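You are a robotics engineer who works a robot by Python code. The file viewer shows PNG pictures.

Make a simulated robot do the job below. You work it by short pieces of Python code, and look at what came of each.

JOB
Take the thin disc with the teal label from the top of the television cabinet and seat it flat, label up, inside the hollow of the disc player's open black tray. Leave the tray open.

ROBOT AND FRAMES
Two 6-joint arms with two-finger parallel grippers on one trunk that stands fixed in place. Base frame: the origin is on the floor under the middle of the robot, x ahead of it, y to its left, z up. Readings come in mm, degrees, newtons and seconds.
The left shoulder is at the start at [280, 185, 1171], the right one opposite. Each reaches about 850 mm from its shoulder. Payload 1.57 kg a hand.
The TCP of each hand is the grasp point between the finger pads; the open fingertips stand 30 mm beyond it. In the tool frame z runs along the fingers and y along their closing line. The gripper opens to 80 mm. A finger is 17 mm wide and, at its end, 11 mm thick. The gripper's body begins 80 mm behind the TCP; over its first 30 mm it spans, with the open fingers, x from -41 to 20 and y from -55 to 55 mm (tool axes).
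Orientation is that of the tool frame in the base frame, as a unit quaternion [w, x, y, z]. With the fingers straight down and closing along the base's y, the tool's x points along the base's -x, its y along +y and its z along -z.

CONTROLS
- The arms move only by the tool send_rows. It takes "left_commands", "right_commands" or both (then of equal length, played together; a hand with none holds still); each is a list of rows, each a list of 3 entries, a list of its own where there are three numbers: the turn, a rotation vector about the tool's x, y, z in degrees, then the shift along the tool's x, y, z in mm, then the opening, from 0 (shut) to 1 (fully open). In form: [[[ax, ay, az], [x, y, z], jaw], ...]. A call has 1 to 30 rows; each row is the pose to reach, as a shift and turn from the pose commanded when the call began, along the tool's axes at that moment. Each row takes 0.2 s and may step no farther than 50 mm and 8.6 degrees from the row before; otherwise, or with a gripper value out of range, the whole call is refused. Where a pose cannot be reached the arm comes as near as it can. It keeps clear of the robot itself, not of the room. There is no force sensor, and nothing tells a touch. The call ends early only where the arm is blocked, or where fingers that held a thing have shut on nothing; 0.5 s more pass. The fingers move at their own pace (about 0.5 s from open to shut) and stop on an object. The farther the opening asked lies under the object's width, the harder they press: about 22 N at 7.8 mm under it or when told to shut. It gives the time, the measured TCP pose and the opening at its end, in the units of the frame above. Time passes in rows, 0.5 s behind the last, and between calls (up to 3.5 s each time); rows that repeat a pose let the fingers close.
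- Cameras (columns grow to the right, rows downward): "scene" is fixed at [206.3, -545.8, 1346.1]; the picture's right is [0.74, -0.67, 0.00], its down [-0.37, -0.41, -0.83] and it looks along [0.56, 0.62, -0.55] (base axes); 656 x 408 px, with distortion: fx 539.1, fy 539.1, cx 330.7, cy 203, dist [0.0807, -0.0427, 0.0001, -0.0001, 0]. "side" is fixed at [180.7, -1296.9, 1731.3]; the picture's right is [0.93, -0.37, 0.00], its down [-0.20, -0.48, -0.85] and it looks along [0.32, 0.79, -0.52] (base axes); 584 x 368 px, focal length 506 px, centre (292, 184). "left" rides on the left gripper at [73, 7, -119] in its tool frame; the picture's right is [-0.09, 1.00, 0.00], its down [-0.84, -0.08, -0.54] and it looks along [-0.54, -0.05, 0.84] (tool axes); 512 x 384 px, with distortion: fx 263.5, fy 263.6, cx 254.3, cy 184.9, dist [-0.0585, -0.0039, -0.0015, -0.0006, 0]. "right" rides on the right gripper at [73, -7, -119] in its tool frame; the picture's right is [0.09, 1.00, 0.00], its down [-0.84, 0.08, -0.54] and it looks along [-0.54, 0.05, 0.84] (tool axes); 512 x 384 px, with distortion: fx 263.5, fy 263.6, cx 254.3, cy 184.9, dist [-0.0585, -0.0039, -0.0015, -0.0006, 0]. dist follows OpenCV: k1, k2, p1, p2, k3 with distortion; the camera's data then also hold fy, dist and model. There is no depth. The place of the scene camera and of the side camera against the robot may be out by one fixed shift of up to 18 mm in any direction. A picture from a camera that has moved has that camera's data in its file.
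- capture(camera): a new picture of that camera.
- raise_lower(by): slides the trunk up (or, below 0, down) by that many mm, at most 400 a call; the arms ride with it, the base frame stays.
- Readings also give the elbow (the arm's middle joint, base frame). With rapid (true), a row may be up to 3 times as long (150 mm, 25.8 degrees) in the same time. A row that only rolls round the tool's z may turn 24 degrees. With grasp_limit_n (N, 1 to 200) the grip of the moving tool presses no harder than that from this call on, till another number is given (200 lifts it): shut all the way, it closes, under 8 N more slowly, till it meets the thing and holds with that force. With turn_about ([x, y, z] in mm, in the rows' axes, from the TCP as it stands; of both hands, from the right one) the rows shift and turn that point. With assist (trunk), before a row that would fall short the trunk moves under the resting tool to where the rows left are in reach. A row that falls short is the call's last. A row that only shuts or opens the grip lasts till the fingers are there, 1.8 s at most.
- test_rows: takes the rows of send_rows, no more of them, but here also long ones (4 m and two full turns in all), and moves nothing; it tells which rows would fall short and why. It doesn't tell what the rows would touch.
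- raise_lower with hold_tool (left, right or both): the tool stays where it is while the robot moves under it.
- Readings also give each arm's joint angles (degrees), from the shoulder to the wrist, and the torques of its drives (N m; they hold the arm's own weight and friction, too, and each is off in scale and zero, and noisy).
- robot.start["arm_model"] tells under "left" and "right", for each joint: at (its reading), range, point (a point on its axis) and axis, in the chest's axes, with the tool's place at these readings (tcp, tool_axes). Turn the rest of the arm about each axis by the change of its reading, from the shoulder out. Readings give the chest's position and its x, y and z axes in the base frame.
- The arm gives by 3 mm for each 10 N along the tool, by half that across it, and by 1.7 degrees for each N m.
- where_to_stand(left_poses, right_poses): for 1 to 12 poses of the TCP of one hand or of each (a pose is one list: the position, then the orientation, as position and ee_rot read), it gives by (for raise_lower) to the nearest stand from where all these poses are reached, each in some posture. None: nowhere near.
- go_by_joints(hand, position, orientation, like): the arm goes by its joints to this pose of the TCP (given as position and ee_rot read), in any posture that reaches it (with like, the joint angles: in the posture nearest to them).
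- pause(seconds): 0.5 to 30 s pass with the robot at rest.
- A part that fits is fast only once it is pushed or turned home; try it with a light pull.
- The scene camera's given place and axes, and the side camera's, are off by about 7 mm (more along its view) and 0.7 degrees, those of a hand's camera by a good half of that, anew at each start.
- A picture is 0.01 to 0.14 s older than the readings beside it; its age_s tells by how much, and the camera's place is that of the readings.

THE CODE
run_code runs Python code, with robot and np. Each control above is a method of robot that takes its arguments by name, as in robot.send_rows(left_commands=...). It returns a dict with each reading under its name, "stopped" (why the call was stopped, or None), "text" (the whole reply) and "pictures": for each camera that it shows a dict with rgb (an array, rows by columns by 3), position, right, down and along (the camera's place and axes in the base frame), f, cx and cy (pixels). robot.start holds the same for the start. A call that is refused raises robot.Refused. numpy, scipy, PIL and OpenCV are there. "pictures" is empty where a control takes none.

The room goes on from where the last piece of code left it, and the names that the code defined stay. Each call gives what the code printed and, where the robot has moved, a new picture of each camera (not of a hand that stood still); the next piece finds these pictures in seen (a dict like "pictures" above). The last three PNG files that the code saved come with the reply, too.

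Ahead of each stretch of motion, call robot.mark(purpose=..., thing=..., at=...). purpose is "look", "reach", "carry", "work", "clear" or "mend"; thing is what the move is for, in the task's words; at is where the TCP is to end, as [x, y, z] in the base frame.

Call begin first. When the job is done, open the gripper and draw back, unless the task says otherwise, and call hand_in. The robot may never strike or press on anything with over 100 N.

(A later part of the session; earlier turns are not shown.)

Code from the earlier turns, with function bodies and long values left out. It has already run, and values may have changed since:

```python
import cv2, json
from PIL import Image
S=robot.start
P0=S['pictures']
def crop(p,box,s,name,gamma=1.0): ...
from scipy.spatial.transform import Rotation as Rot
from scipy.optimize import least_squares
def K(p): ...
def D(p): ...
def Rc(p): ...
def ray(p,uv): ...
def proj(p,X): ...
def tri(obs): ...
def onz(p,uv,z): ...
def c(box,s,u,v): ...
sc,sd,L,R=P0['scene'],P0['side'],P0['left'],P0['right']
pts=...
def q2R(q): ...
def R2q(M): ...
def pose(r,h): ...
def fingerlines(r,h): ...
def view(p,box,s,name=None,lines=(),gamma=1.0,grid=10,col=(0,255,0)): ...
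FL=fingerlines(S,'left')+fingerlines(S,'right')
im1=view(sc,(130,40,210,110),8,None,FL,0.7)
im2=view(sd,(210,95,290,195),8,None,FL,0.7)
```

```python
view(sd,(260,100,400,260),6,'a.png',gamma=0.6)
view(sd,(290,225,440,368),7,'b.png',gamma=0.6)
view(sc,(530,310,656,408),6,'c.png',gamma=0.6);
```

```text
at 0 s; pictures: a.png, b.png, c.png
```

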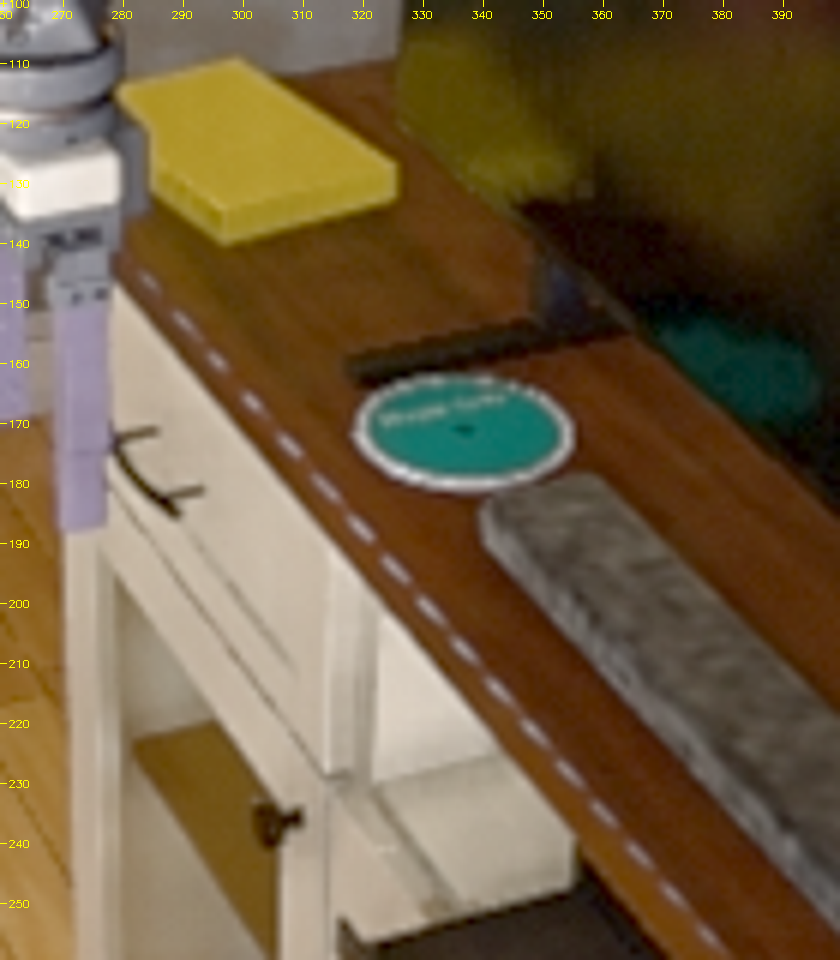

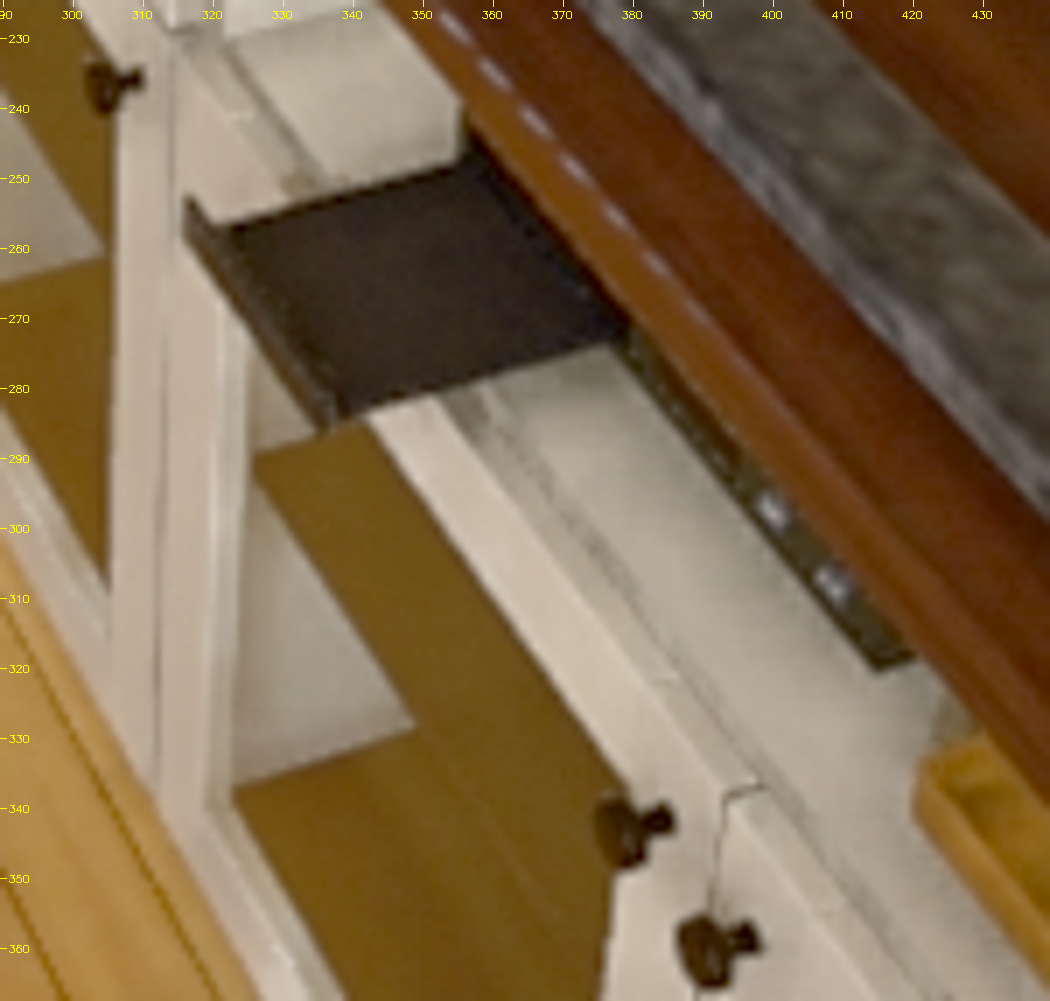

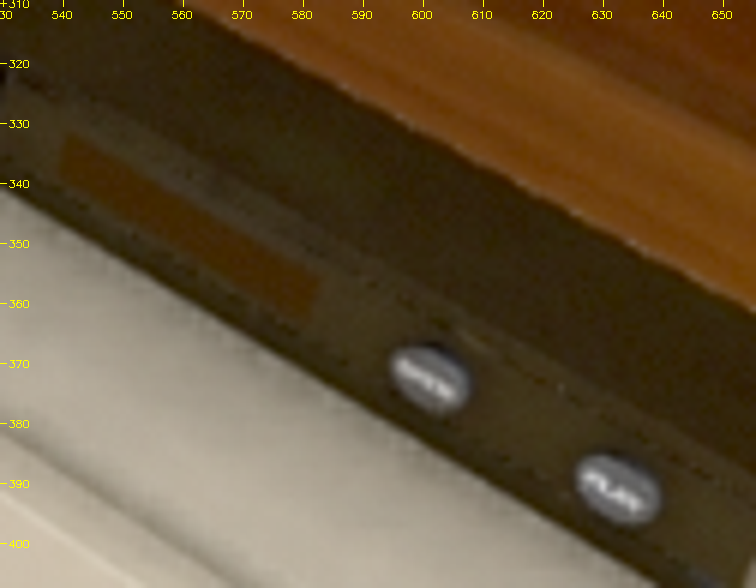

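```python
IM={'sc0':('scene',sc),'sd0':('side',sd),'L0':('left',L),'R0':('right',R)}
OBS=[]  # (image, name or xyz, uv, sigma)
def add(img,box,s,d,sig=0.5):
    for k,uv in d.items(): OBS.append((img,k,np.array(c(box,s,*uv)),sig))
def addk(img,box,s,X,uv,sig=0.7): OBS.append((img,np.array(X,float),np.array(c(box,s,*uv)),sig))
add('sc0',(195,70),5,dict(bk1t=(459,227),bk1b=(460,283),bk2t=(140,123),bk2b=(143,169),bk3t=(654,137),bk3b=(654,185),bk4t=(340,43),h1=(505,645),h2=(389,577),hj1=(455,667),hj2=(342,600),he1=(489,690),he2=(306,577),knob=(726,1110),gapL=(174,599),gapR=(817,1024)))
add('L0',(180,85),5,dict(bk1t=(657,862),bk1b=(651,814),bk2t=(1265,762),bk2b=(1226,710),h1=(440,521),h2=(630,509),hj1=(436,457),hj2=(630,442),he1=(383,470),he2=(687,449),knob=(110,345),gapL=(990,372),doorB=(174,105),doorBL=(725,60)))
add('R0',(310,105),5,dict(bk1t=(962,787),bk1b=(932,752),bk3t=(850,961),bk3b=(822,920),h1=(692,506),h2=(822,516),hj1=(716,460),hj2=(852,468),he1=(676,463),he2=(888,478),knob=(319,310),gapL=(977,438),gapR=(284,384),doorB=(66,62),doorBL=(535,108)))
add('sd0',(260,100),6,dict(bk1t=(224,208),bk1b=(224,245),bk3t=(398,163),bk3b=(397,199),bk4t=(237,58),h1=(158,430),h2=(158,430),knob=(270,825),gapR=(329,779),he1=(180,516)))
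OBS=[o for o in OBS if not(o[0]=='sd0' and o[1]=='h1')]
add('sd0',(260,100),6,dict(h1=(203,490),disc=(464,429)))
add('sd0',(290,225),7,dict(b1=(772,510),b2=(833,582),knob2=(622,832),knob3=(704,951),tFL=(189,197),tFRb=(324,433)))
add('sc0',(530,310),6,dict(b1=(428,380),b2=(616,491)))
add('sc0',(350,110),7,dict(disc=(302,372)))
add('sc0',(390,260),7,dict(tFL=(92,428),tFR=(597,792),tFRb=(585,862),tFLb=(78,503)))
add('L0',(0,130),5,dict(disc=(838,697),b1=(103,433),b2x=(0,0),knob2=(86,198),tFL=(522,153),tFR=(230,183),tFLb=(535,134)),0.7)
OBS=[o for o in OBS if not(o[0]=='L0' and o[1] in('b1','b2x'))]
add('L0',(0,130),5,dict(b2=(103,433),b1=(172,430)),0.7)
add('R0',(140,125-80),6,dict(knob2=(319,642),b2=(329,922),b1=(426,930),tFRb=(724,654)),0.6)
def tp(r,h,x,y,z): t,M,w=pose(r,h); return t+M@np.array([x,y,z])
addk('sc0',(350,110),7,tp(S,'right',8.5,40,30),(190,450));addk('sc0',(350,110),7,tp(S,'right',-8.5,40,30),(280,402))
addk('sc0',(350,110),7,tp(S,'right',8.5,-40,30),(736,714))
addk('sc0',(130,40),8,tp(S,'left',0,40,30),(224,340));addk('sc0',(130,40),8,tp(S,'left',0,-51,30),(465,466))
addk('sd0',(130,95),8,tp(S,'right',0,-51,30),(1155,747));addk('sd0',(130,95),8,tp(S,'right',0,40,30),(1049,602))
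addk('L0',(140,125),6,tp(S,'left',8.5,-40,30),(297,149),1);addk('L0',(140,125),6,tp(S,'left',-8.5,-40,30),(329,283),1)
addk('L0',(140,125),6,tp(S,'left',8.5,40,30),(1078,80),1);addk('L0',(140,125),6,tp(S,'left',-8.5,40,30),(1075,222),1)
addk('R0',(140,45),6,tp(S,'right',8.5,-40,30),(264,571),1);addk('R0',(140,45),6,tp(S,'right',-8.5,-40,30),(269,713),1)
addk('R0',(140,45),6,tp(S,'right',8.5,40,30),(1066,632),1);addk('R0',(140,45),6,tp(S,'right',-8.5,40,30),(1033,764),1)
CN=['scene','side','left','right']
CAL={k:np.zeros(6) for k in CN}
def fix(cam,p,x=None):
    x=CAL[cam] if x is None else x
    q=dict(p);M=Rc(p);q['position']=np.array(p['position'])+M@x[:3]
    M=M@Rot.from_rotvec(np.radians(x[3:])).as_matrix();q['right'],q['down'],q['along']=M.T;return q
def BA(verbose=True):
    global PT,COV
    from collections import Counter
    cnt=Counter(o[1] for o in OBS if isinstance(o[1],str))
    names=[n for n in cnt if cnt[n]>1]
    ob=[o for o in OBS if not isinstance(o[1],str) or o[1] in names]
    X0=[tri([(IM[o[0]][1],o[2]) for o in ob if isinstance(o[1],str) and o[1]==n])[0] for n in names]
    sg=np.array([[10,10,12,.6,.6,.6]]*2+[[2.5,2.5,3.5,.35,.35,.35]]*2).ravel()
    def res(x):
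        cams={k:fix(v[0],v[1],x[6*CN.index(v[0]):][:6]) for k,v in IM.items()};r=[x[:24]/sg]
        for i,n,uv,s in ob:
            X=x[24+3*names.index(n):][:3] if isinstance(n,str) else n
            r.append((proj(cams[i],X)[0]-uv)/s)
        return np.concatenate(r)
    s=least_squares(res,np.concatenate([np.zeros(24),np.ravel(X0)]),loss='soft_l1',f_scale=2)
    for i,k in enumerate(CN): CAL[k]=s.x[6*i:6*i+6];print(k,CAL[k].round(2))
    COV=np.linalg.inv(s.jac.T@s.jac);sd_=np.sqrt(np.diag(COV))
    PT={n:s.x[24+3*i:][:3] for i,n in enumerate(names)}
    if verbose:
        for i,n in enumerate(names): print(n,PT[n].round(1),sd_[24+3*i:][:3].round(1))
    r=s.fun[24:].reshape(-1,2);print('rms',np.sqrt((r**2).mean()))
    for o,e in zip(ob,r):
        if np.abs(e).max()>2: print('big',o[0],o[1],e.round(1))
BA()
```

```text
scene [ 0.58 -4.51 -0.66  0.67 -0.11  1.34]
side [  2.56 -10.02   6.45  -0.33  -0.11   0.5 ]
left [-1.49 -2.23 -1.76 -0.25  0.32 -0.39]
right [ 1.27 -0.19  4.72  0.01  0.02  0.2 ]
bk1t [843.1 294.  890.3] [2.2 1.6 2.1]
bk1b [844.  296.2 866.2] [2.3 1.7 2.1]
bk2t [818.2 495.5 888.2] [3.7 4.1 3.1]
bk2b [813.5 491.6 867.8] [3.6 4.  3.2]
bk3t [978.1 321.4 886.2] [6.1 7.1 4.6]
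bk3b [977.3 321.3 862. ] [6.1 7.  4.7]
bk4t [945.4 513.8 888.6] [ 7.1 10.7  5.3]
h1 [802.9 229.4 732.6] [2.2 1.7 2.6]
h2 [803.  309.3 733.1] [2.4 2.1 2.8]
hj1 [774.  229.2 732.3] [2.2 1.7 2.6]
hj2 [772.2 308.3 733.2] [2.4 2.  2.8]
he1 [776.9 207.5 731.6] [2.1 1.6 2.4]
he2 [774.1 331.3 735.7] [2.4 2.2 2.8]
knob [778.9  68.6 587.7] [2.5 1.7 3.3]
gapL [802.1 497.2 639. ] [3.4 4.1 4.4]
gapR [803.4  38.8 636.8] [4.  4.2 5.5]
doorB [799.4  33.   84.6] [ 5.1  3.  10.4]
doorBL [797.6 494.3  88.3] [ 5.4  6.5 12.2]
disc [880.2  29.1 867.1] [2.1 1.4 2.1]
b1 [ 879.9 -401.1  670.5] [3.1 1.9 3.7]
b2 [ 880.2 -446.   670.1] [3.2 2.  3.8]
knob2 [ 779.2 -463.3  585.1] [3.  2.1 4.3]
tFL [ 735.8 -131.4  679.8] [2.2 1.5 2.8]
tFRb [ 733.4 -276.9  658.2] [2.9 1.7 4.1]
tFR [ 734.  -276.7  680. ] [2.4 1.5 3.1]
tFLb [ 731.8 -133.   659.5] [2.3 1.5 2.9]
rms 0.5682097191537131
big sc0 hj2 [-2.5  0.3]
big L0 tFL [-0.3  2.3]
at 0 s; pictures: none, as the robot has not moved
```

```python
scf,sdf,Lf,Rf=fix('scene',sc),fix('side',sd),fix('left',L),fix('right',R)
for uv in [(0,501),(300,662),(500,770)]: print('edge sc',onz(scf,c((350,110),7,*uv),864).round(1))
for uv in [(100,712),(700,673),(1250,637)]: print('edge L',onz(Lf,c((180,85),5,*uv),864).round(1))
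for uv in [(530,635),(960,654)]: print('edge R',onz(Rf,c((310,105),5,*uv),864).round(1))
for uv in [(180,319),(676,893)]: print('edge sd',onz(sdf,c((260,100),6,*uv),864).round(1))
for uv in [(68,375),(535,385),(310,498),(320,267)]: X=onz(scf,c((350,110),7,*uv),867);print('rim',X.round(1),np.linalg.norm(X-PT['disc']).round(1))
for uv in [(1003,712),(850,583),(865,797)]: X=onz(Lf,c((0,130),5,*uv),867);print('rim',X.round(1),np.linalg.norm(X-PT['disc']).round(1))
print('foot',onz(scf,c((350,110),7,40,335),865),'bar',onz(scf,c((350,110),7,526,582),865),'neck',onz(sdf,c((260,100),6,540,322),877))
def circ(C,r=60,n=(0,0,1)):
    n=np.array(n,float);n/=np.linalg.norm(n);a=np.cross([0,1,0],n);a/=np.linalg.norm(a);b=np.cross(n,a)
    th=np.linspace(0,2*np.pi,73)[:,None];return np.array(C)+r*(np.cos(th)*a+np.sin(th)*b)
def rect(x0,x1,y0,y1,z): return np.array([[x0,y0,z],[x1,y0,z],[x1,y1,z],[x0,y1,z],[x0,y0,z]],float)
for n,uv in dict(lipL=(92,428),lipR=(597,792),lipRin=(610,780)).items(): print(n,onz(scf,c((390,260),7,*uv),680).round(1))
for z in (665,668,671):
  print(z,[(n,onz(scf,c((390,260),7,*uv),z).round(1)[:2].tolist()) for n,uv in dict(Lout=(150,457),Lout2=(440,235),Rout=(612,795),Rout2=(915,515),back1=(600,297),back2=(880,462)).items()])
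view(scf,(390,260,550,400),8,'a.png',[rect(734,738,-277,-132,680),rect(738,876,-273,-136,668)],0.45);
view(Rf,(245,140,325,225),12,'b.png',[rect(734,738,-277,-132,680),rect(738,876,-273,-136,668)],0.45);
```

```text
edge sc [780.9  41.5 864. ]
edge sc [779.1 -60.9 864. ]
edge sc [ 777.8 -121.8  864. ]
edge L [782.2 111.3 864. ]
edge L [782.2 310.4 864. ]
edge L [784.4 493.7 864. ]
edge R [784.7  55.5 864. ]
edge R [784.2 272.5 864. ]
edge sd [783.4 218.8 864. ]
edge sd [ 785.7 -375.1  864. ]
rim [835.8  71.9 867. ] 61.6
rim [918.1 -18.1 867. ] 60.6
rim [833.3 -15.5 867. ] 64.7
rim [929.2  66.2 867. ] 61.5
rim [892.9  90.3 867. ] 62.5
rim [820.1  50.2 867. ] 63.7
rim [941.8  23.  867. ] 61.9
foot [849.0050825   95.59160539 865.        ] bar [842.93357136 -76.31112225 865.        ] neck [969.94395635 108.98944601 877.        ]
lipL [ 737.  -131.5  680. ]
lipR [ 734.  -276.7  680. ]
lipRin [ 738.8 -276.8  680. ]
665 [('Lout', [751.7, -138.4]), ('Lout2', [867.3, -139.3]), ('Rout', [747.5, -273.4]), ('Rout2', [869.2, -274.7]), ('back1', [877.8, -181.1]), ('back2', [878.4, -260.0])]
668 [('Lout', [749.3, -140.2]), ('Lout2', [864.5, -141.0]), ('Rout', [745.2, -274.6]), ('Rout2', [866.3, -275.9]), ('back1', [874.9, -182.7]), ('back2', [875.5, -261.2])]
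671 [('Lout', [746.9, -142.0]), ('Lout2', [861.6, -142.8]), ('Rout', [742.8, -275.8]), ('Rout2', [863.4, -277.1]), ('back1', [872.0, -184.3]), ('back2', [872.5, -262.5])]
at 0 s; pictures: a.png, b.png
```

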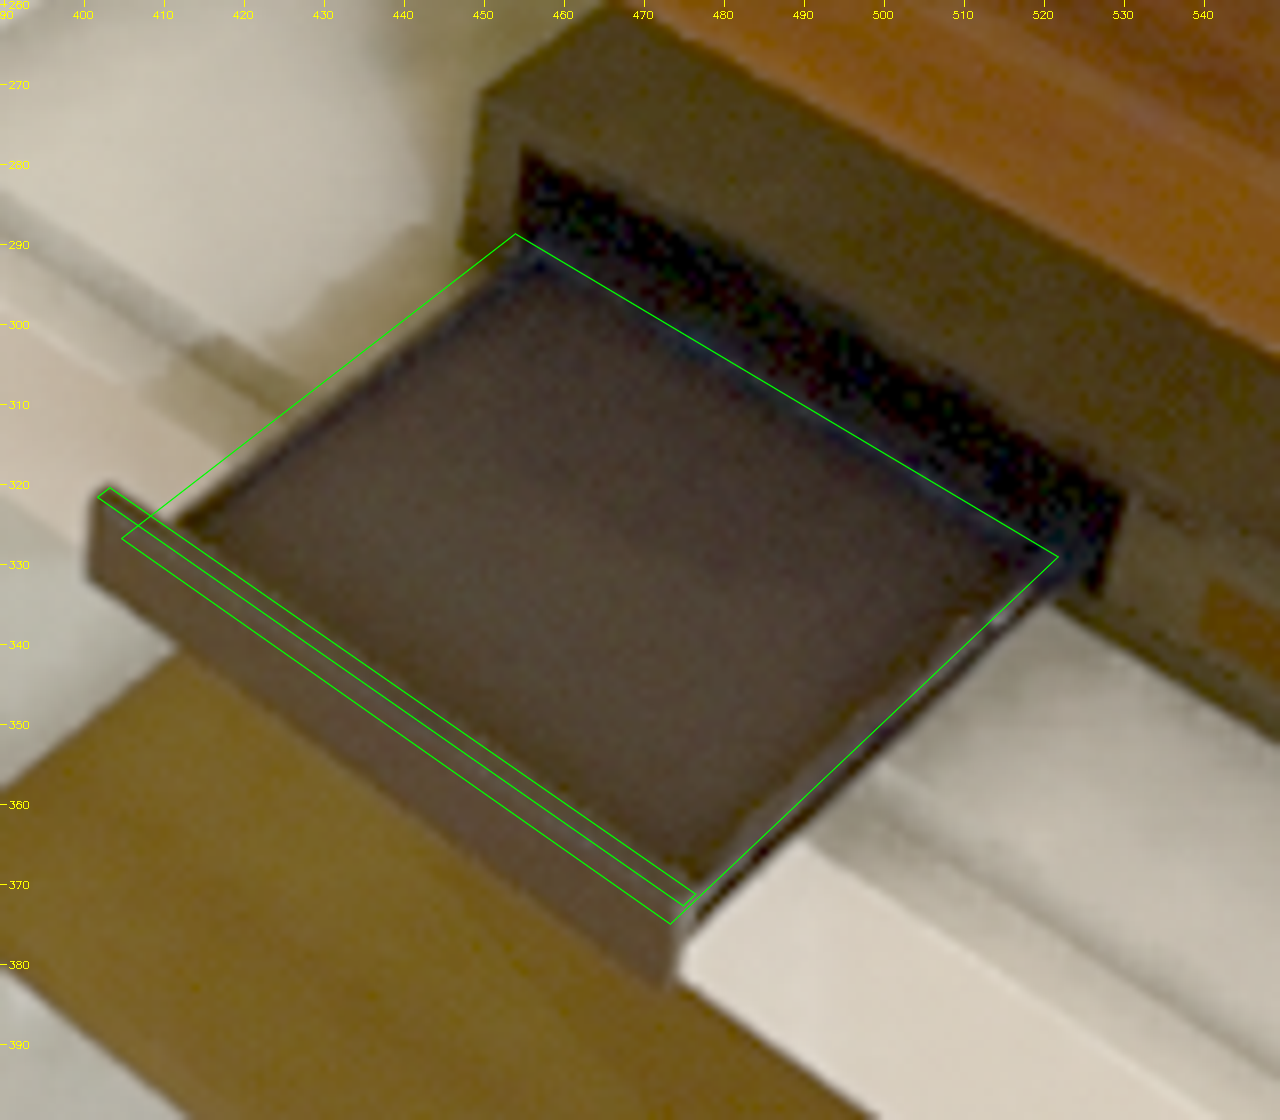

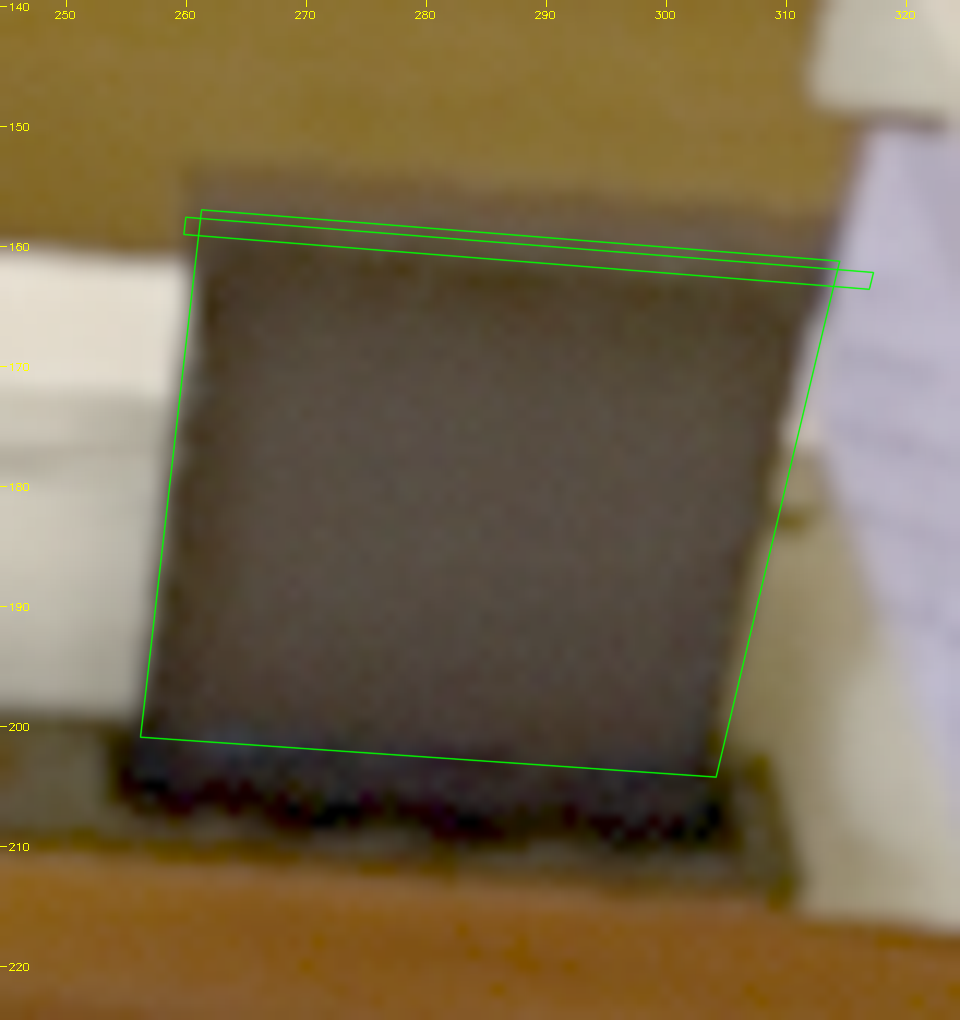

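```python
AM=S['arm_model']
def FK(h,q,chest=np.array([280.,0,1171])):
    m=AM[h];T=np.eye(4);pts=[]
    for i in range(7):
        a=np.array(m['axis'][i]);p=np.array(m['point'][i]);pts.append(T[:3,:3]@p+T[:3,3]+chest)
        Rm=Rot.from_rotvec(a*np.radians(q[i]-m['at'][i])).as_matrix();E=np.eye(4);E[:3,:3]=Rm;E[:3,3]=p-Rm@p;T=T@E
    return T[:3,:3]@m['tcp']+T[:3,3]+chest,T[:3,:3]@np.array(m['tool_axes']).T,np.array(pts)
def IK(h,t,M,q0):
    def f(q):
        a,B,_=FK(h,q);return np.r_[a-t,np.degrees(Rot.from_matrix(B.T@M).as_rotvec())*3,(q-q0)*1e-3]
    s=least_squares(f,np.array(q0,float));return s.x,np.abs(s.fun[:6]).max()
def Rz(a): return Rot.from_euler('z',a,degrees=True).as_matrix()
def Ry(a): return Rot.from_euler('y',a,degrees=True).as_matrix()
DOWN=np.diag([-1.,1,-1])
def ML(tilt,yaw): return Rz(yaw)@Ry(-tilt)@DOWN
def MR(pitch,yaw,s=1): return Rz(yaw)@Ry(pitch)@np.array([[0,s,0],[0,0,s],[1,0,0.]]).T
CMD={h:(np.array(S[h+'_position']),DOWN.copy(),1.0) for h in('left','right')}
def ease(n,a=0.25):
    u=(np.arange(n)+.5)/n;v=np.minimum(1,np.minimum(u,1-u)/a) if a>0 else np.ones(n);return np.cumsum(v)/v.sum()
def seg(A,B,n,via=None,a=0.25):
    out=[];rv=Rot.from_matrix(A[1].T@B[1]).as_rotvec();p0,p1=np.array(A[0],float),np.array(B[0],float)
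    for s in ease(n,a):
        p=p0+(p1-p0)*s if via is None else (1-s)**2*p0+2*s*(1-s)*np.array(via,float)+s*s*p1
        out.append((p,A[1]@Rot.from_rotvec(rv*s).as_matrix(),A[2]+(B[2]-A[2])*s))
    return out
def rows(h,path):
    t,M,_=CMD[h]
    return [[np.degrees(Rot.from_matrix(M.T@B).as_rotvec()).tolist(),(M.T@(p-t)).tolist(),float(np.clip(j,0,1))] for p,B,j in path]
LOG=[]
def go(left=None,right=None,**kw):
    a={h+'_commands':rows(h,p) for h,p in(('left',left),('right',right)) if p}
    r=robot.send_rows(**a,**kw);LOG.append(r)
    print('t',r['t'],'stopped',r['stopped'],'chest',r['chest position'])
    for h,p in(('left',left),('right',right)):
        if p:
            CMD[h]=p[-1];t,M,w=pose(r,h)
            print(h,t,'err',(t-p[-1][0]).round(1),np.degrees(Rot.from_matrix(M@p[-1][1].T).as_rotvec()).round(2),'w',w,'tq',r[h+'_joint torques'])
    return r
def test(left=None,right=None):
    print(robot.test_rows(**{h+'_commands':rows(h,p) for h,p in(('left',left),('right',right)) if p})['text'])
def sim(h,path,q):
    out=[]
    for p,M,j in path:
        q,e=IK(h,p,M,np.array(q));out.append((q,e,FK(h,q)[2]))
    return out
Ml=ML(20,-12)
def Lat(x,y,z): return np.array([x,y,z],float)-Ml@np.array([8.5,0,30])
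pl=seg(CMD['left'],(Lat(880,29,895),Ml,0.45),20,via=(830,60,1040))
for s in(1,-1):
    Mr=MR(0,15,s);pr=seg(CMD['right'],(np.array([805,29,866])-Mr[:,2]*160,Mr,0.45),20)
    for q,e,pp in sim('right',pr,S['right_joint angles'])[1::3]: print(s,q.round(0),round(e,2),pp[3].round(0),pp[5].round(0))
for q,e,pp in sim('left',pl+[(Lat(805,29,867),Ml,.45)],S['left_joint angles'])[-2:]: print(q.round(0),round(e,2),pp[3].round(0),pp[5].round(0))
Mr=MR(0,15,1);pr=seg(CMD['right'],(np.array([805,29,866])-Mr[:,2]*160,Mr,0.45),20)
test(pl,pr)
```

```text
1 [ 29.  -6.   0. 130.   3.  55. -30.] 0.0 [ 283. -186. 1502.] [ 510. -315. 1367.]
1 [ 30.  -3.  -0. 138.  23.  44. -37.] 0.0 [ 295. -194. 1501.] [ 494. -310. 1319.]
1 [ 29.   8.  -0. 152.  79.  33. -80.] 0.0 [ 350. -224. 1492.] [ 467. -289. 1231.]
1 [  21.   37.   -0.  160.  133.   64. -125.] 0.0 [ 491. -264. 1413.] [ 442. -246. 1124.]
1 [  -2.   72.   -0.  152.  155.  111. -119.] 0.0 [ 602. -171. 1242.] [ 428. -179. 1006.]
1 [-29.  88.  -0. 132. 193. 124. -85.] 0.0 [ 567.  -24. 1148.] [ 429. -101.  901.]
1 [-37.  92.  -0. 123. 206. 122. -76.] 0.0 [ 542.   11. 1126.] [433. -71. 866.]
-1 [ 27.  -7.   0. 131.  -1.  53. -29.] 0.0 [ 275. -182. 1502.] [ 508. -301. 1367.]
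-1 [ 13. -10.   0. 146. -10.  29. -18.] 0.0 [ 256. -179. 1501.] [ 480. -231. 1318.]
-1 [ -11.    3.    0.  162. -129.   25.  107.] 0.0 [ 329. -175. 1498.] [ 439. -153. 1226.]
-1 [ -32.   41.    0.  164. -142.   74.  136.] 0.0 [ 484.  -55. 1396.] [ 409. -102. 1116.]
-1 [ -41.   71.    0.  149. -138.  103.  133.] 0.0 [ 522.   27. 1245.] [403. -77. 998.]
-1 [ -39.   87.    0.  130. -147.  118.  114.] 0.0 [ 537.   22. 1152.] [421. -71. 898.]
-1 [ -37.   92.    0.  123. -154.  122.  104.] 0.0 [ 542.   11. 1126.] [433. -71. 866.]
[-15.  60.   0.  73.  -2.  28.   5.] 0.0 [ 571.  107. 1307.] [ 803.   45. 1138.]
[-17.  53.   0.  95.  -9.  12.  14.] 0.0 [ 552.  100. 1338.] [ 728.   45. 1110.]
right hand would fall short: row 8, 9, 10, 11, 12, 13, 14, 15, 16, 17, 18, 19, 20 (row 8: joint 3 at its end (1 is at the shoulder); short by 30.0 mm and 8.0 degrees; no clear posture reaches the last pose from here; it does with the tool turned by [-4.0, 14.0, 0.0] degrees about the base axes; with assist the robot looks for a place from which the rows are in reach)
at 0 s; pictures: scene, side
```

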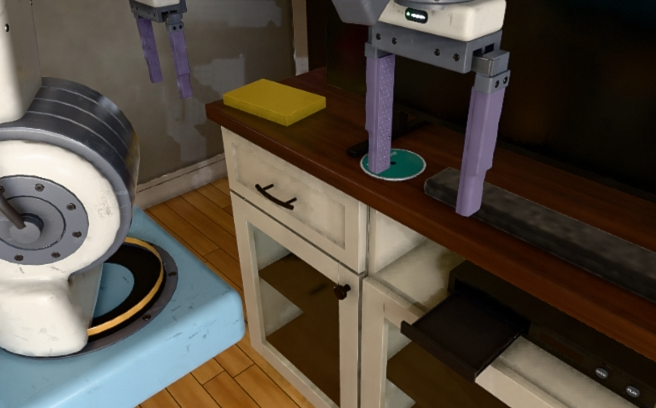

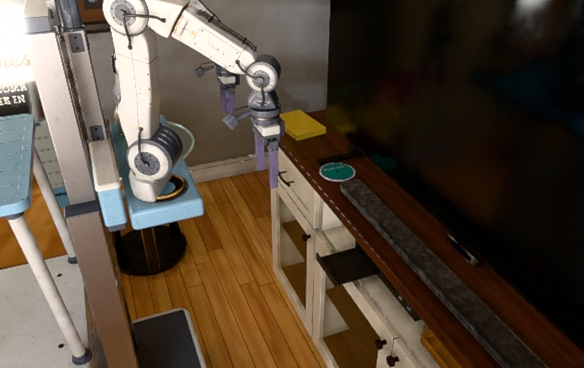

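```python
for s in (1,-1):
  for yaw in (0,15,25):
    Mr=MR(0,yaw,s)
    for d in (130,78):
        q,e=IK('left',np.array([805,29,866])-Mr[:,2]*d,Mr,np.array([-40,80,0,110,-40,-90,90*s]));print(s,yaw,d,q.round(0),round(e,2),FK('left',q)[2][[3,5]].round(0).tolist())
  for pit in (20,35,50):
    Mr=MR(pit,0,s)
    q,e=IK('left',np.array([866,-207,664])-Mr[:,2]*138,Mr,q);print(' place',pit,q.round(0),round(e,2),FK('left',q)[2][[3,5]].round(0).tolist())
print([onz(scf,uv,z).round(0) for uv in[(240,298),(140,210)] for z in (1040,1060,1080)])
print(tri([(scf,(240,298)),(sdf,(201,200))]))
```

```text
1 0 130 [ -43.   89.    0.  118.   46. -109.  -71.] 0.0 [[522.0, -38.0, 1143.0], [450.0, 29.0, 866.0]]
1 0 78 [ -35.   87.    0.  112.   37. -105.  -79.] 0.0 [[550.0, -5.0, 1154.0], [502.0, 29.0, 866.0]]
1 15 130 [-54.  86.  -0. 105.  69. -94. -79.] 0.0 [[475.0, -81.0, 1159.0], [462.0, -63.0, 866.0]]
1 15 78 [ -45.   86.   -0.  101. -120.   93.   96.] 0.0 [[512.0, -50.0, 1159.0], [512.0, -49.0, 866.0]]
1 25 130 [-56.  86.  -0.  93. -99.  90.  90.] 0.0 [[463.0, -90.0, 1157.0], [483.0, -121.0, 866.0]]
1 25 78 [ -49.   87.    0.   91. -106.   89.   88.] 0.0 [[498.0, -63.0, 1155.0], [530.0, -99.0, 866.0]]
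 place 20 [ -58.  109.    0.   45. -110.   58.   63.] 0.0 [[439.0, -70.0, 1033.0], [525.0, -207.0, 788.0]]
 place 35 [ -54.   93.    0.   61. -105.   43.   59.] 0.0 [[473.0, -78.0, 1118.0], [569.0, -207.0, 872.0]]
 place 50 [-48.  86.  -0.  59. -79.  29.  28.] 0.0 [[501.0, -61.0, 1160.0], [633.0, -207.0, 942.0]]
-1 0 130 [ -43.   89.   -0.  118.   46. -109. -251.] 0.0 [[523.0, -38.0, 1143.0], [450.0, 29.0, 866.0]]
-1 0 78 [ -35.   87.    0.  112.   37. -105. -259.] 0.0 [[550.0, -5.0, 1154.0], [502.0, 29.0, 866.0]]
-1 15 130 [ -54.   86.   -0.  105.   69.  -94. -259.] 0.0 [[475.0, -81.0, 1159.0], [462.0, -63.0, 866.0]]
-1 15 78 [ -45.   86.    0.  101. -120.   93.  -84.] 0.0 [[512.0, -50.0, 1159.0], [512.0, -49.0, 866.0]]
-1 25 130 [-56.  86.   0.  93. -99.  90. -90.] 0.0 [[463.0, -90.0, 1157.0], [483.0, -121.0, 866.0]]
-1 25 78 [ -49.   87.   -0.   91. -106.   89.  -92.] 0.0 [[498.0, -63.0, 1155.0], [530.0, -99.0, 866.0]]
 place 20 [ -58.  109.   -0.   45. -110.   58. -117.] 0.0 [[439.0, -70.0, 1033.0], [525.0, -207.0, 788.0]]
 place 35 [ -54.   93.   -0.   61. -105.   43. -121.] 0.0 [[473.0, -78.0, 1118.0], [569.0, -207.0, 872.0]]
 place 50 [ -48.   86.    0.   59.  -79.   29. -152.] 0.0 [[501.0, -60.0, 1160.0], [633.0, -207.0, 942.0]]
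[array([ 375., -243., 1040.]), array([ 364., -262., 1060.]), array([ 354., -282., 1080.]), array([ 377.,  -60., 1040.]), array([ 366.,  -91., 1060.]), array([ 355., -122., 1080.])]
(array([ 360.8, -268.8, 1066.3]), [[-0.1, 0.3], [0.0, -0.1]])
at 0 s; pictures: none, as the robot has not moved
```

```python
Ml=ML(15,0)
pl=seg(CMD['left'],(Lat(880,29,885),Ml,0.45),16,via=(840,50,1040))
for q,e,pp in sim('left',pl+[(Lat(805,29,867),Ml,.45)],S['left_joint angles'])[-2:]: print(q.round(0),round(e,2),pp[3].round(0),pp[5].round(0))
print(max(np.linalg.norm(a[0]-b[0]) for a,b in zip(pl,pl[1:])))
tr=robot.test_rows(left_commands=rows('left',pl))['text'];print(tr)
if 'fall short' not in tr or 'no row' in tr.lower():
    robot.mark(purpose='reach',thing='disc with the teal label',at=Lat(880,29,866).round(1).tolist())
    r1=go(left=pl)
```

```text
[-16.  64.   0.  63.  -7.  38.  21.] 0.0 [ 579.   99. 1282.] [ 822.   29. 1134.]
[-18.  55.   0.  88. -12.  23.  29.] 0.0 [ 556.   93. 1328.] [ 747.   29. 1116.]
44.93094875242015
every row is in reach
t 3.6 stopped None chest [280.1, -0.3, 1170.7]
left [881.   29.1 917.3] err [0.6 0.1 1.1] [0.1  0.07 0.13] w 36.9 tq [-0.22, -17.5, 0.02, -5.45, -0.06, -0.34, 0.03]
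at 4 s; pictures: scene, left, side
```

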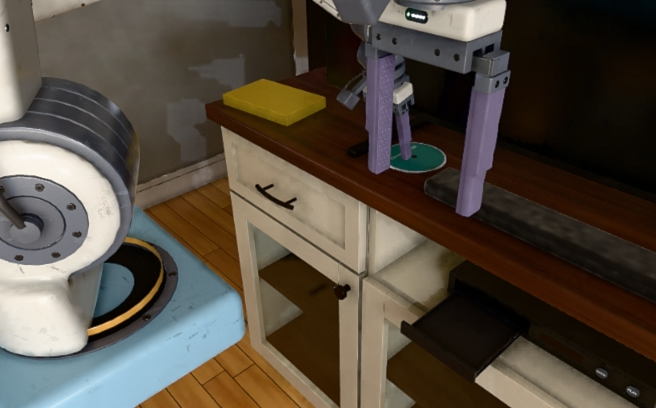

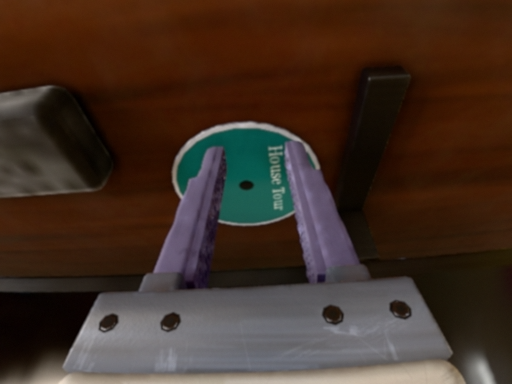

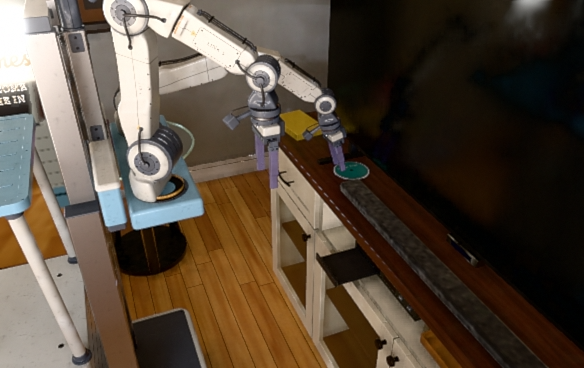

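```python
P1=dict(seen)
s1,d1,L1=fix('scene',P1['scene']),fix('side',P1['side']),fix('left',P1['left'])
FLs=fingerlines(r1,'left')
view(s1,(340,100,470,190),8,'a.png',FLs+[circ(PT['disc'])],0.7)
view(d1,(305,130,395,195),10,'b.png',FLs+[circ(PT['disc'])],0.7)
view(L1,(160,55,420,245),5,'c.png',FLs,0.7)
print(tri([(L1,(246,184.5)),(s1,(413,156.5)),(d1,(351,170))]))
```

```text
(array([929.2,  18.5, 867.5]), [[0.5, -5.4], [1.3, -0.9], [0.1, -0.5]])
at 4 s; pictures: a.png, b.png, c.png
```

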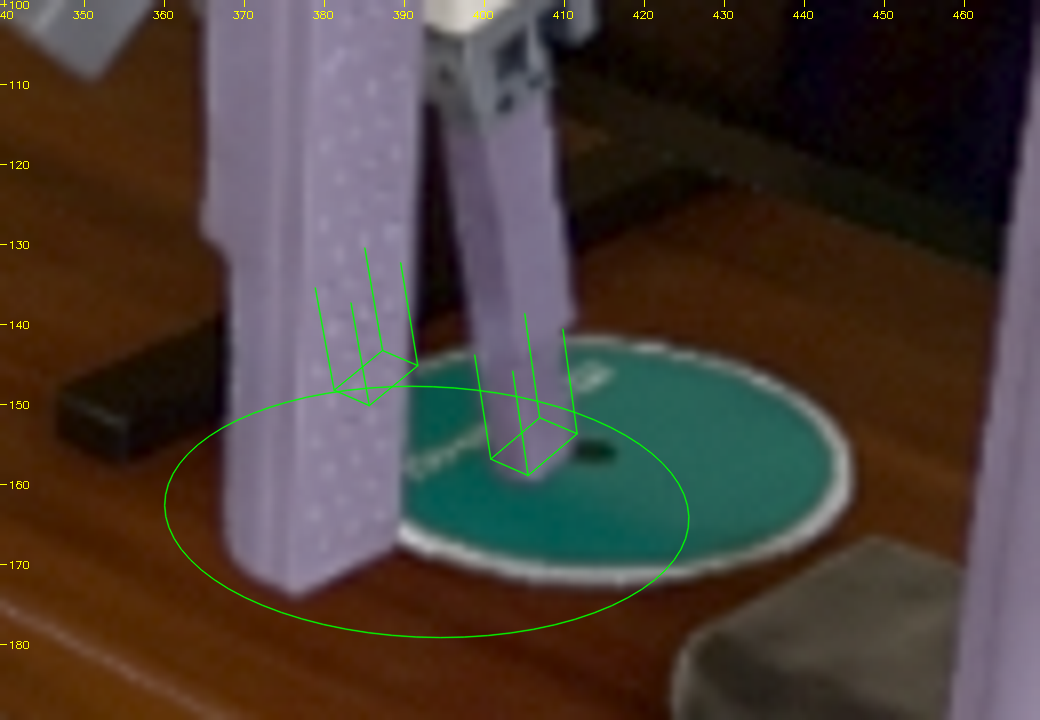

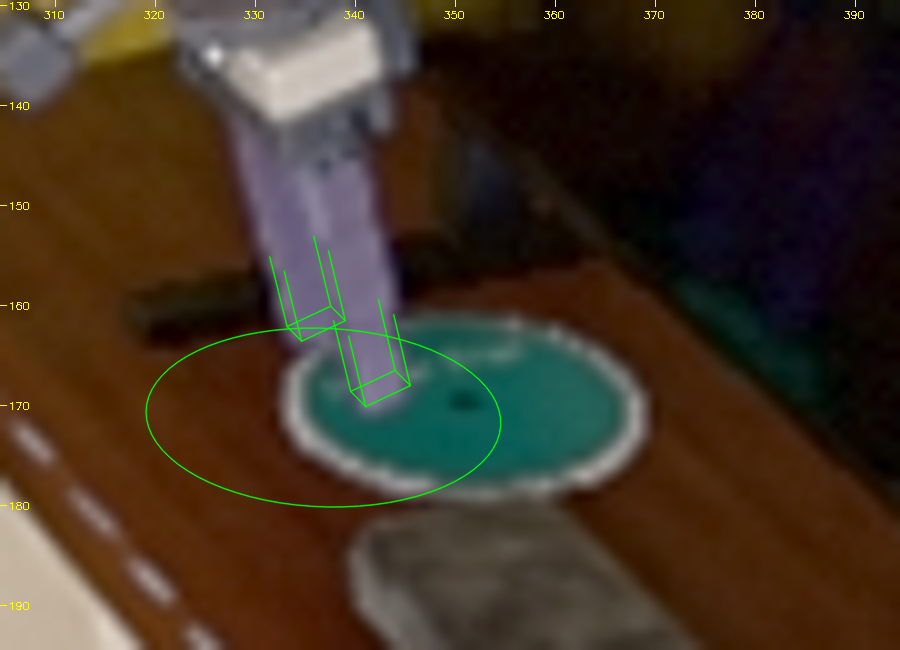

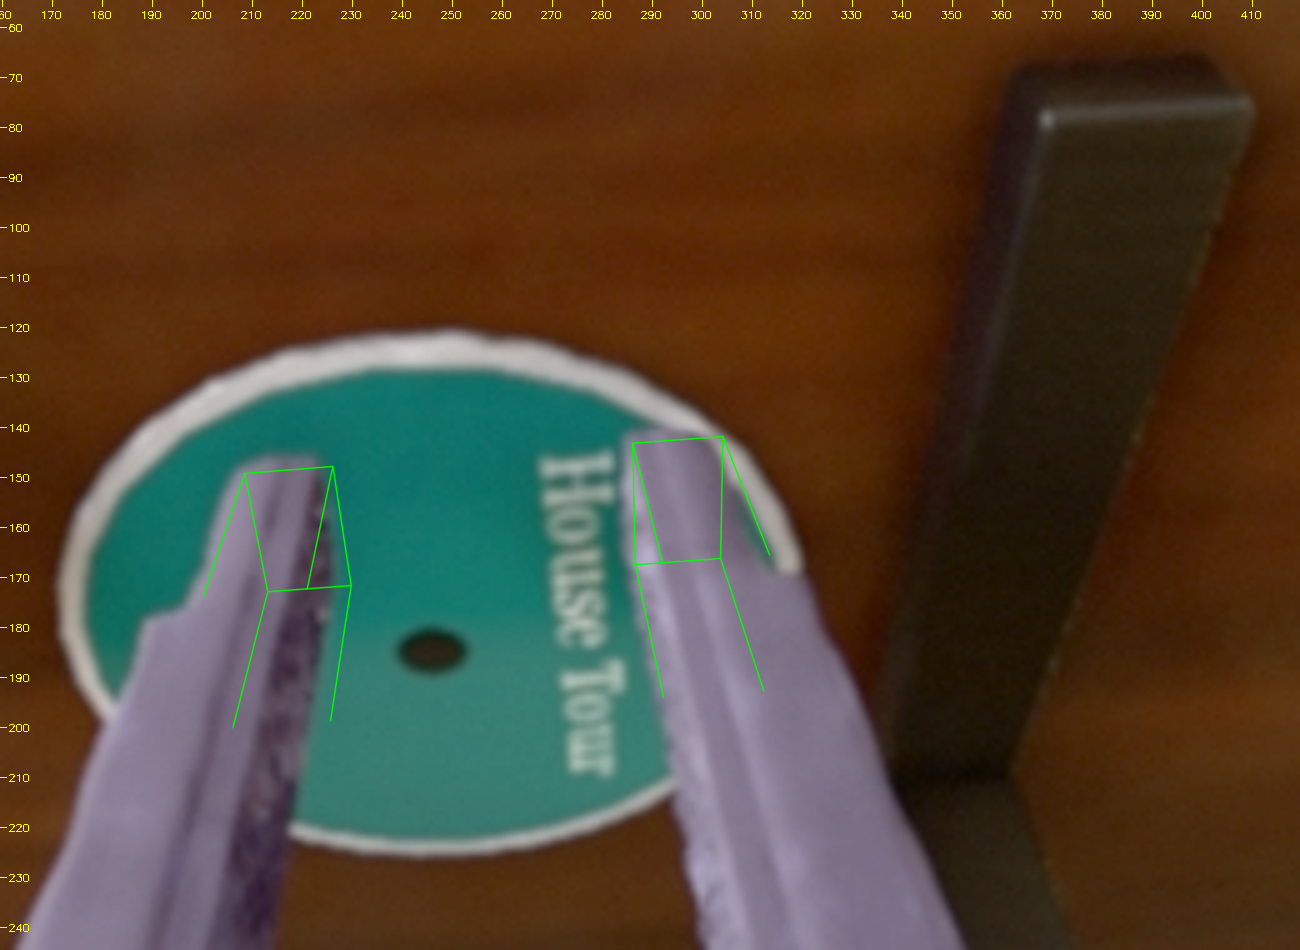

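```python
IM.update(sc1=('scene',P1['scene']),sd1=('side',P1['side']),L1=('left',P1['left']))
add('sc1',(340,100),8,dict(disc1=(593,451),footc=(120,421),footc2=(61,403)))
add('sd1',(305,130),10,dict(disc1=(463,401)))
add('L1',(160,55),5,dict(disc1=(433,651),footc=(1047,118),footc2=(1250,104)))
add('R0',(310,105),5,dict(footc=(566,760),footc2=(606,764)),0.8)
addk('sc1',(340,100),8,tp(r1,'left',8.5,-18,30),(492,463));addk('sc1',(340,100),8,tp(r1,'left',6,-27,30),(530,480),1)
addk('sd1',(305,130),10,tp(r1,'left',7,-28,30),(367,411),1)
addk('L1',(160,55),5,tp(r1,'left',8.5,-18.2,30),(322,456),1);addk('L1',(160,55),5,tp(r1,'left',8.5,18.2,30),(625,434),1)
BA()
s1,d1,L1=fix('scene',P1['scene']),fix('side',P1['side']),fix('left',P1['left'])
t,M,w=pose(r1,'left');print('mount',M.T@(P1['left']['position']-t),(M.T@Rc(P1['left'])).round(4).T)
t,M,w=pose(S,'left');print('mount',M.T@(P0['left']['position']-t),(M.T@Rc(P0['left'])).round(4).T)
view(L1,(0,180,512,384),3,'a.png',gamma=0.45,grid=20)
view(s1,(300,0,656,230),3,'b.png',gamma=0.45,grid=20)
view(d1,(280,0,584,368),3,'c.png',gamma=0.45,grid=20);
```

```text
scene [-0.3  -1.91 -0.31  0.96  0.01  1.  ]
side [-0.15 -7.8   6.55 -0.19  0.03  0.12]
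left [-0.97 -3.22 -1.23 -0.66  0.27 -0.44]
right [ 1.33 -1.32  4.54 -0.41  0.    0.11]
bk1t [843.7 293.9 892.8] [1.5 1.5 1.6]
bk1b [844.8 296.1 868.7] [1.6 1.6 1.6]
bk2t [817.6 493.9 891. ] [2.8 3.4 2.5]
bk2b [813.2 490.1 870.6] [2.7 3.4 2.6]
bk3t [978.7 321.6 889.8] [5.7 6.9 4.1]
bk3b [978.  321.3 865.7] [5.7 6.9 4.2]
bk4t [945.9 514.1 891.9] [ 6.8 10.5  4.9]
h1 [804.8 229.2 735. ] [1.6 1.6 2. ]
h2 [804.7 308.9 735.6] [1.7 1.9 2.2]
hj1 [776.  229.  734.4] [1.6 1.6 2.1]
hj2 [774.  307.9 735.4] [1.8 1.9 2.2]
he1 [779.  207.4 733.8] [1.5 1.5 1.9]
he2 [775.8 330.9 738. ] [1.7 2.  2.2]
knob [782.3  68.4 590.1] [1.8 1.6 2.6]
gapL [804.  495.8 642.2] [2.4 3.6 3.4]
gapR [806.2  38.5 639.7] [3.6 4.1 5. ]
doorB [805.9  32.2  89.1] [3.8 2.8 9.1]
doorBL [803.3 491.9  93.7] [ 3.9  5.9 10.4]
disc [881.6  29.5 869.9] [1.7 1.3 1.6]
b1 [ 883.2 -400.8  673.9] [2.5 1.3 3. ]
b2 [ 883.5 -445.7  673.6] [2.6 1.3 3.1]
knob2 [ 783.2 -463.2  587.8] [2.4 1.7 3.6]
tFL [ 738.9 -131.4  681.7] [1.7 1.4 2.3]
tFRb [ 736.6 -276.9  660.5] [2.4 1.5 3.5]
tFR [ 737.2 -276.7  682. ] [1.9 1.2 2.6]
tFLb [ 735.1 -132.9  661.4] [1.8 1.4 2.4]
disc1 [930.1  18.5 872.8] [1.7 0.5 1.6]
footc [844.3  91.  882.7] [1.3 1.1 2.1]
footc2 [846.5 115.  878.3] [1.5 1.7 2.4]
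rms 0.6526453967586965
big sc0 hj2 [-2.5  0.3]
big L0 tFL [-0.4  2.3]
big sc1 disc1 [ 1.6 -2.2]
mount [  72.87576141    5.69066302 -118.26195395] [[-9.220e-02  9.957e-01 -2.000e-04]
 [-8.380e-01 -7.770e-02 -5.401e-01]
 [-5.379e-01 -4.960e-02  8.416e-01]]
mount [  71.28545741    7.34258546 -118.8       ] [[-9.480e-02  9.954e-01  3.000e-04]
 [-8.371e-01 -7.960e-02 -5.411e-01]
 [-5.387e-01 -5.160e-02  8.409e-01]]
at 4 s; pictures: a.png, b.png, c.png
```

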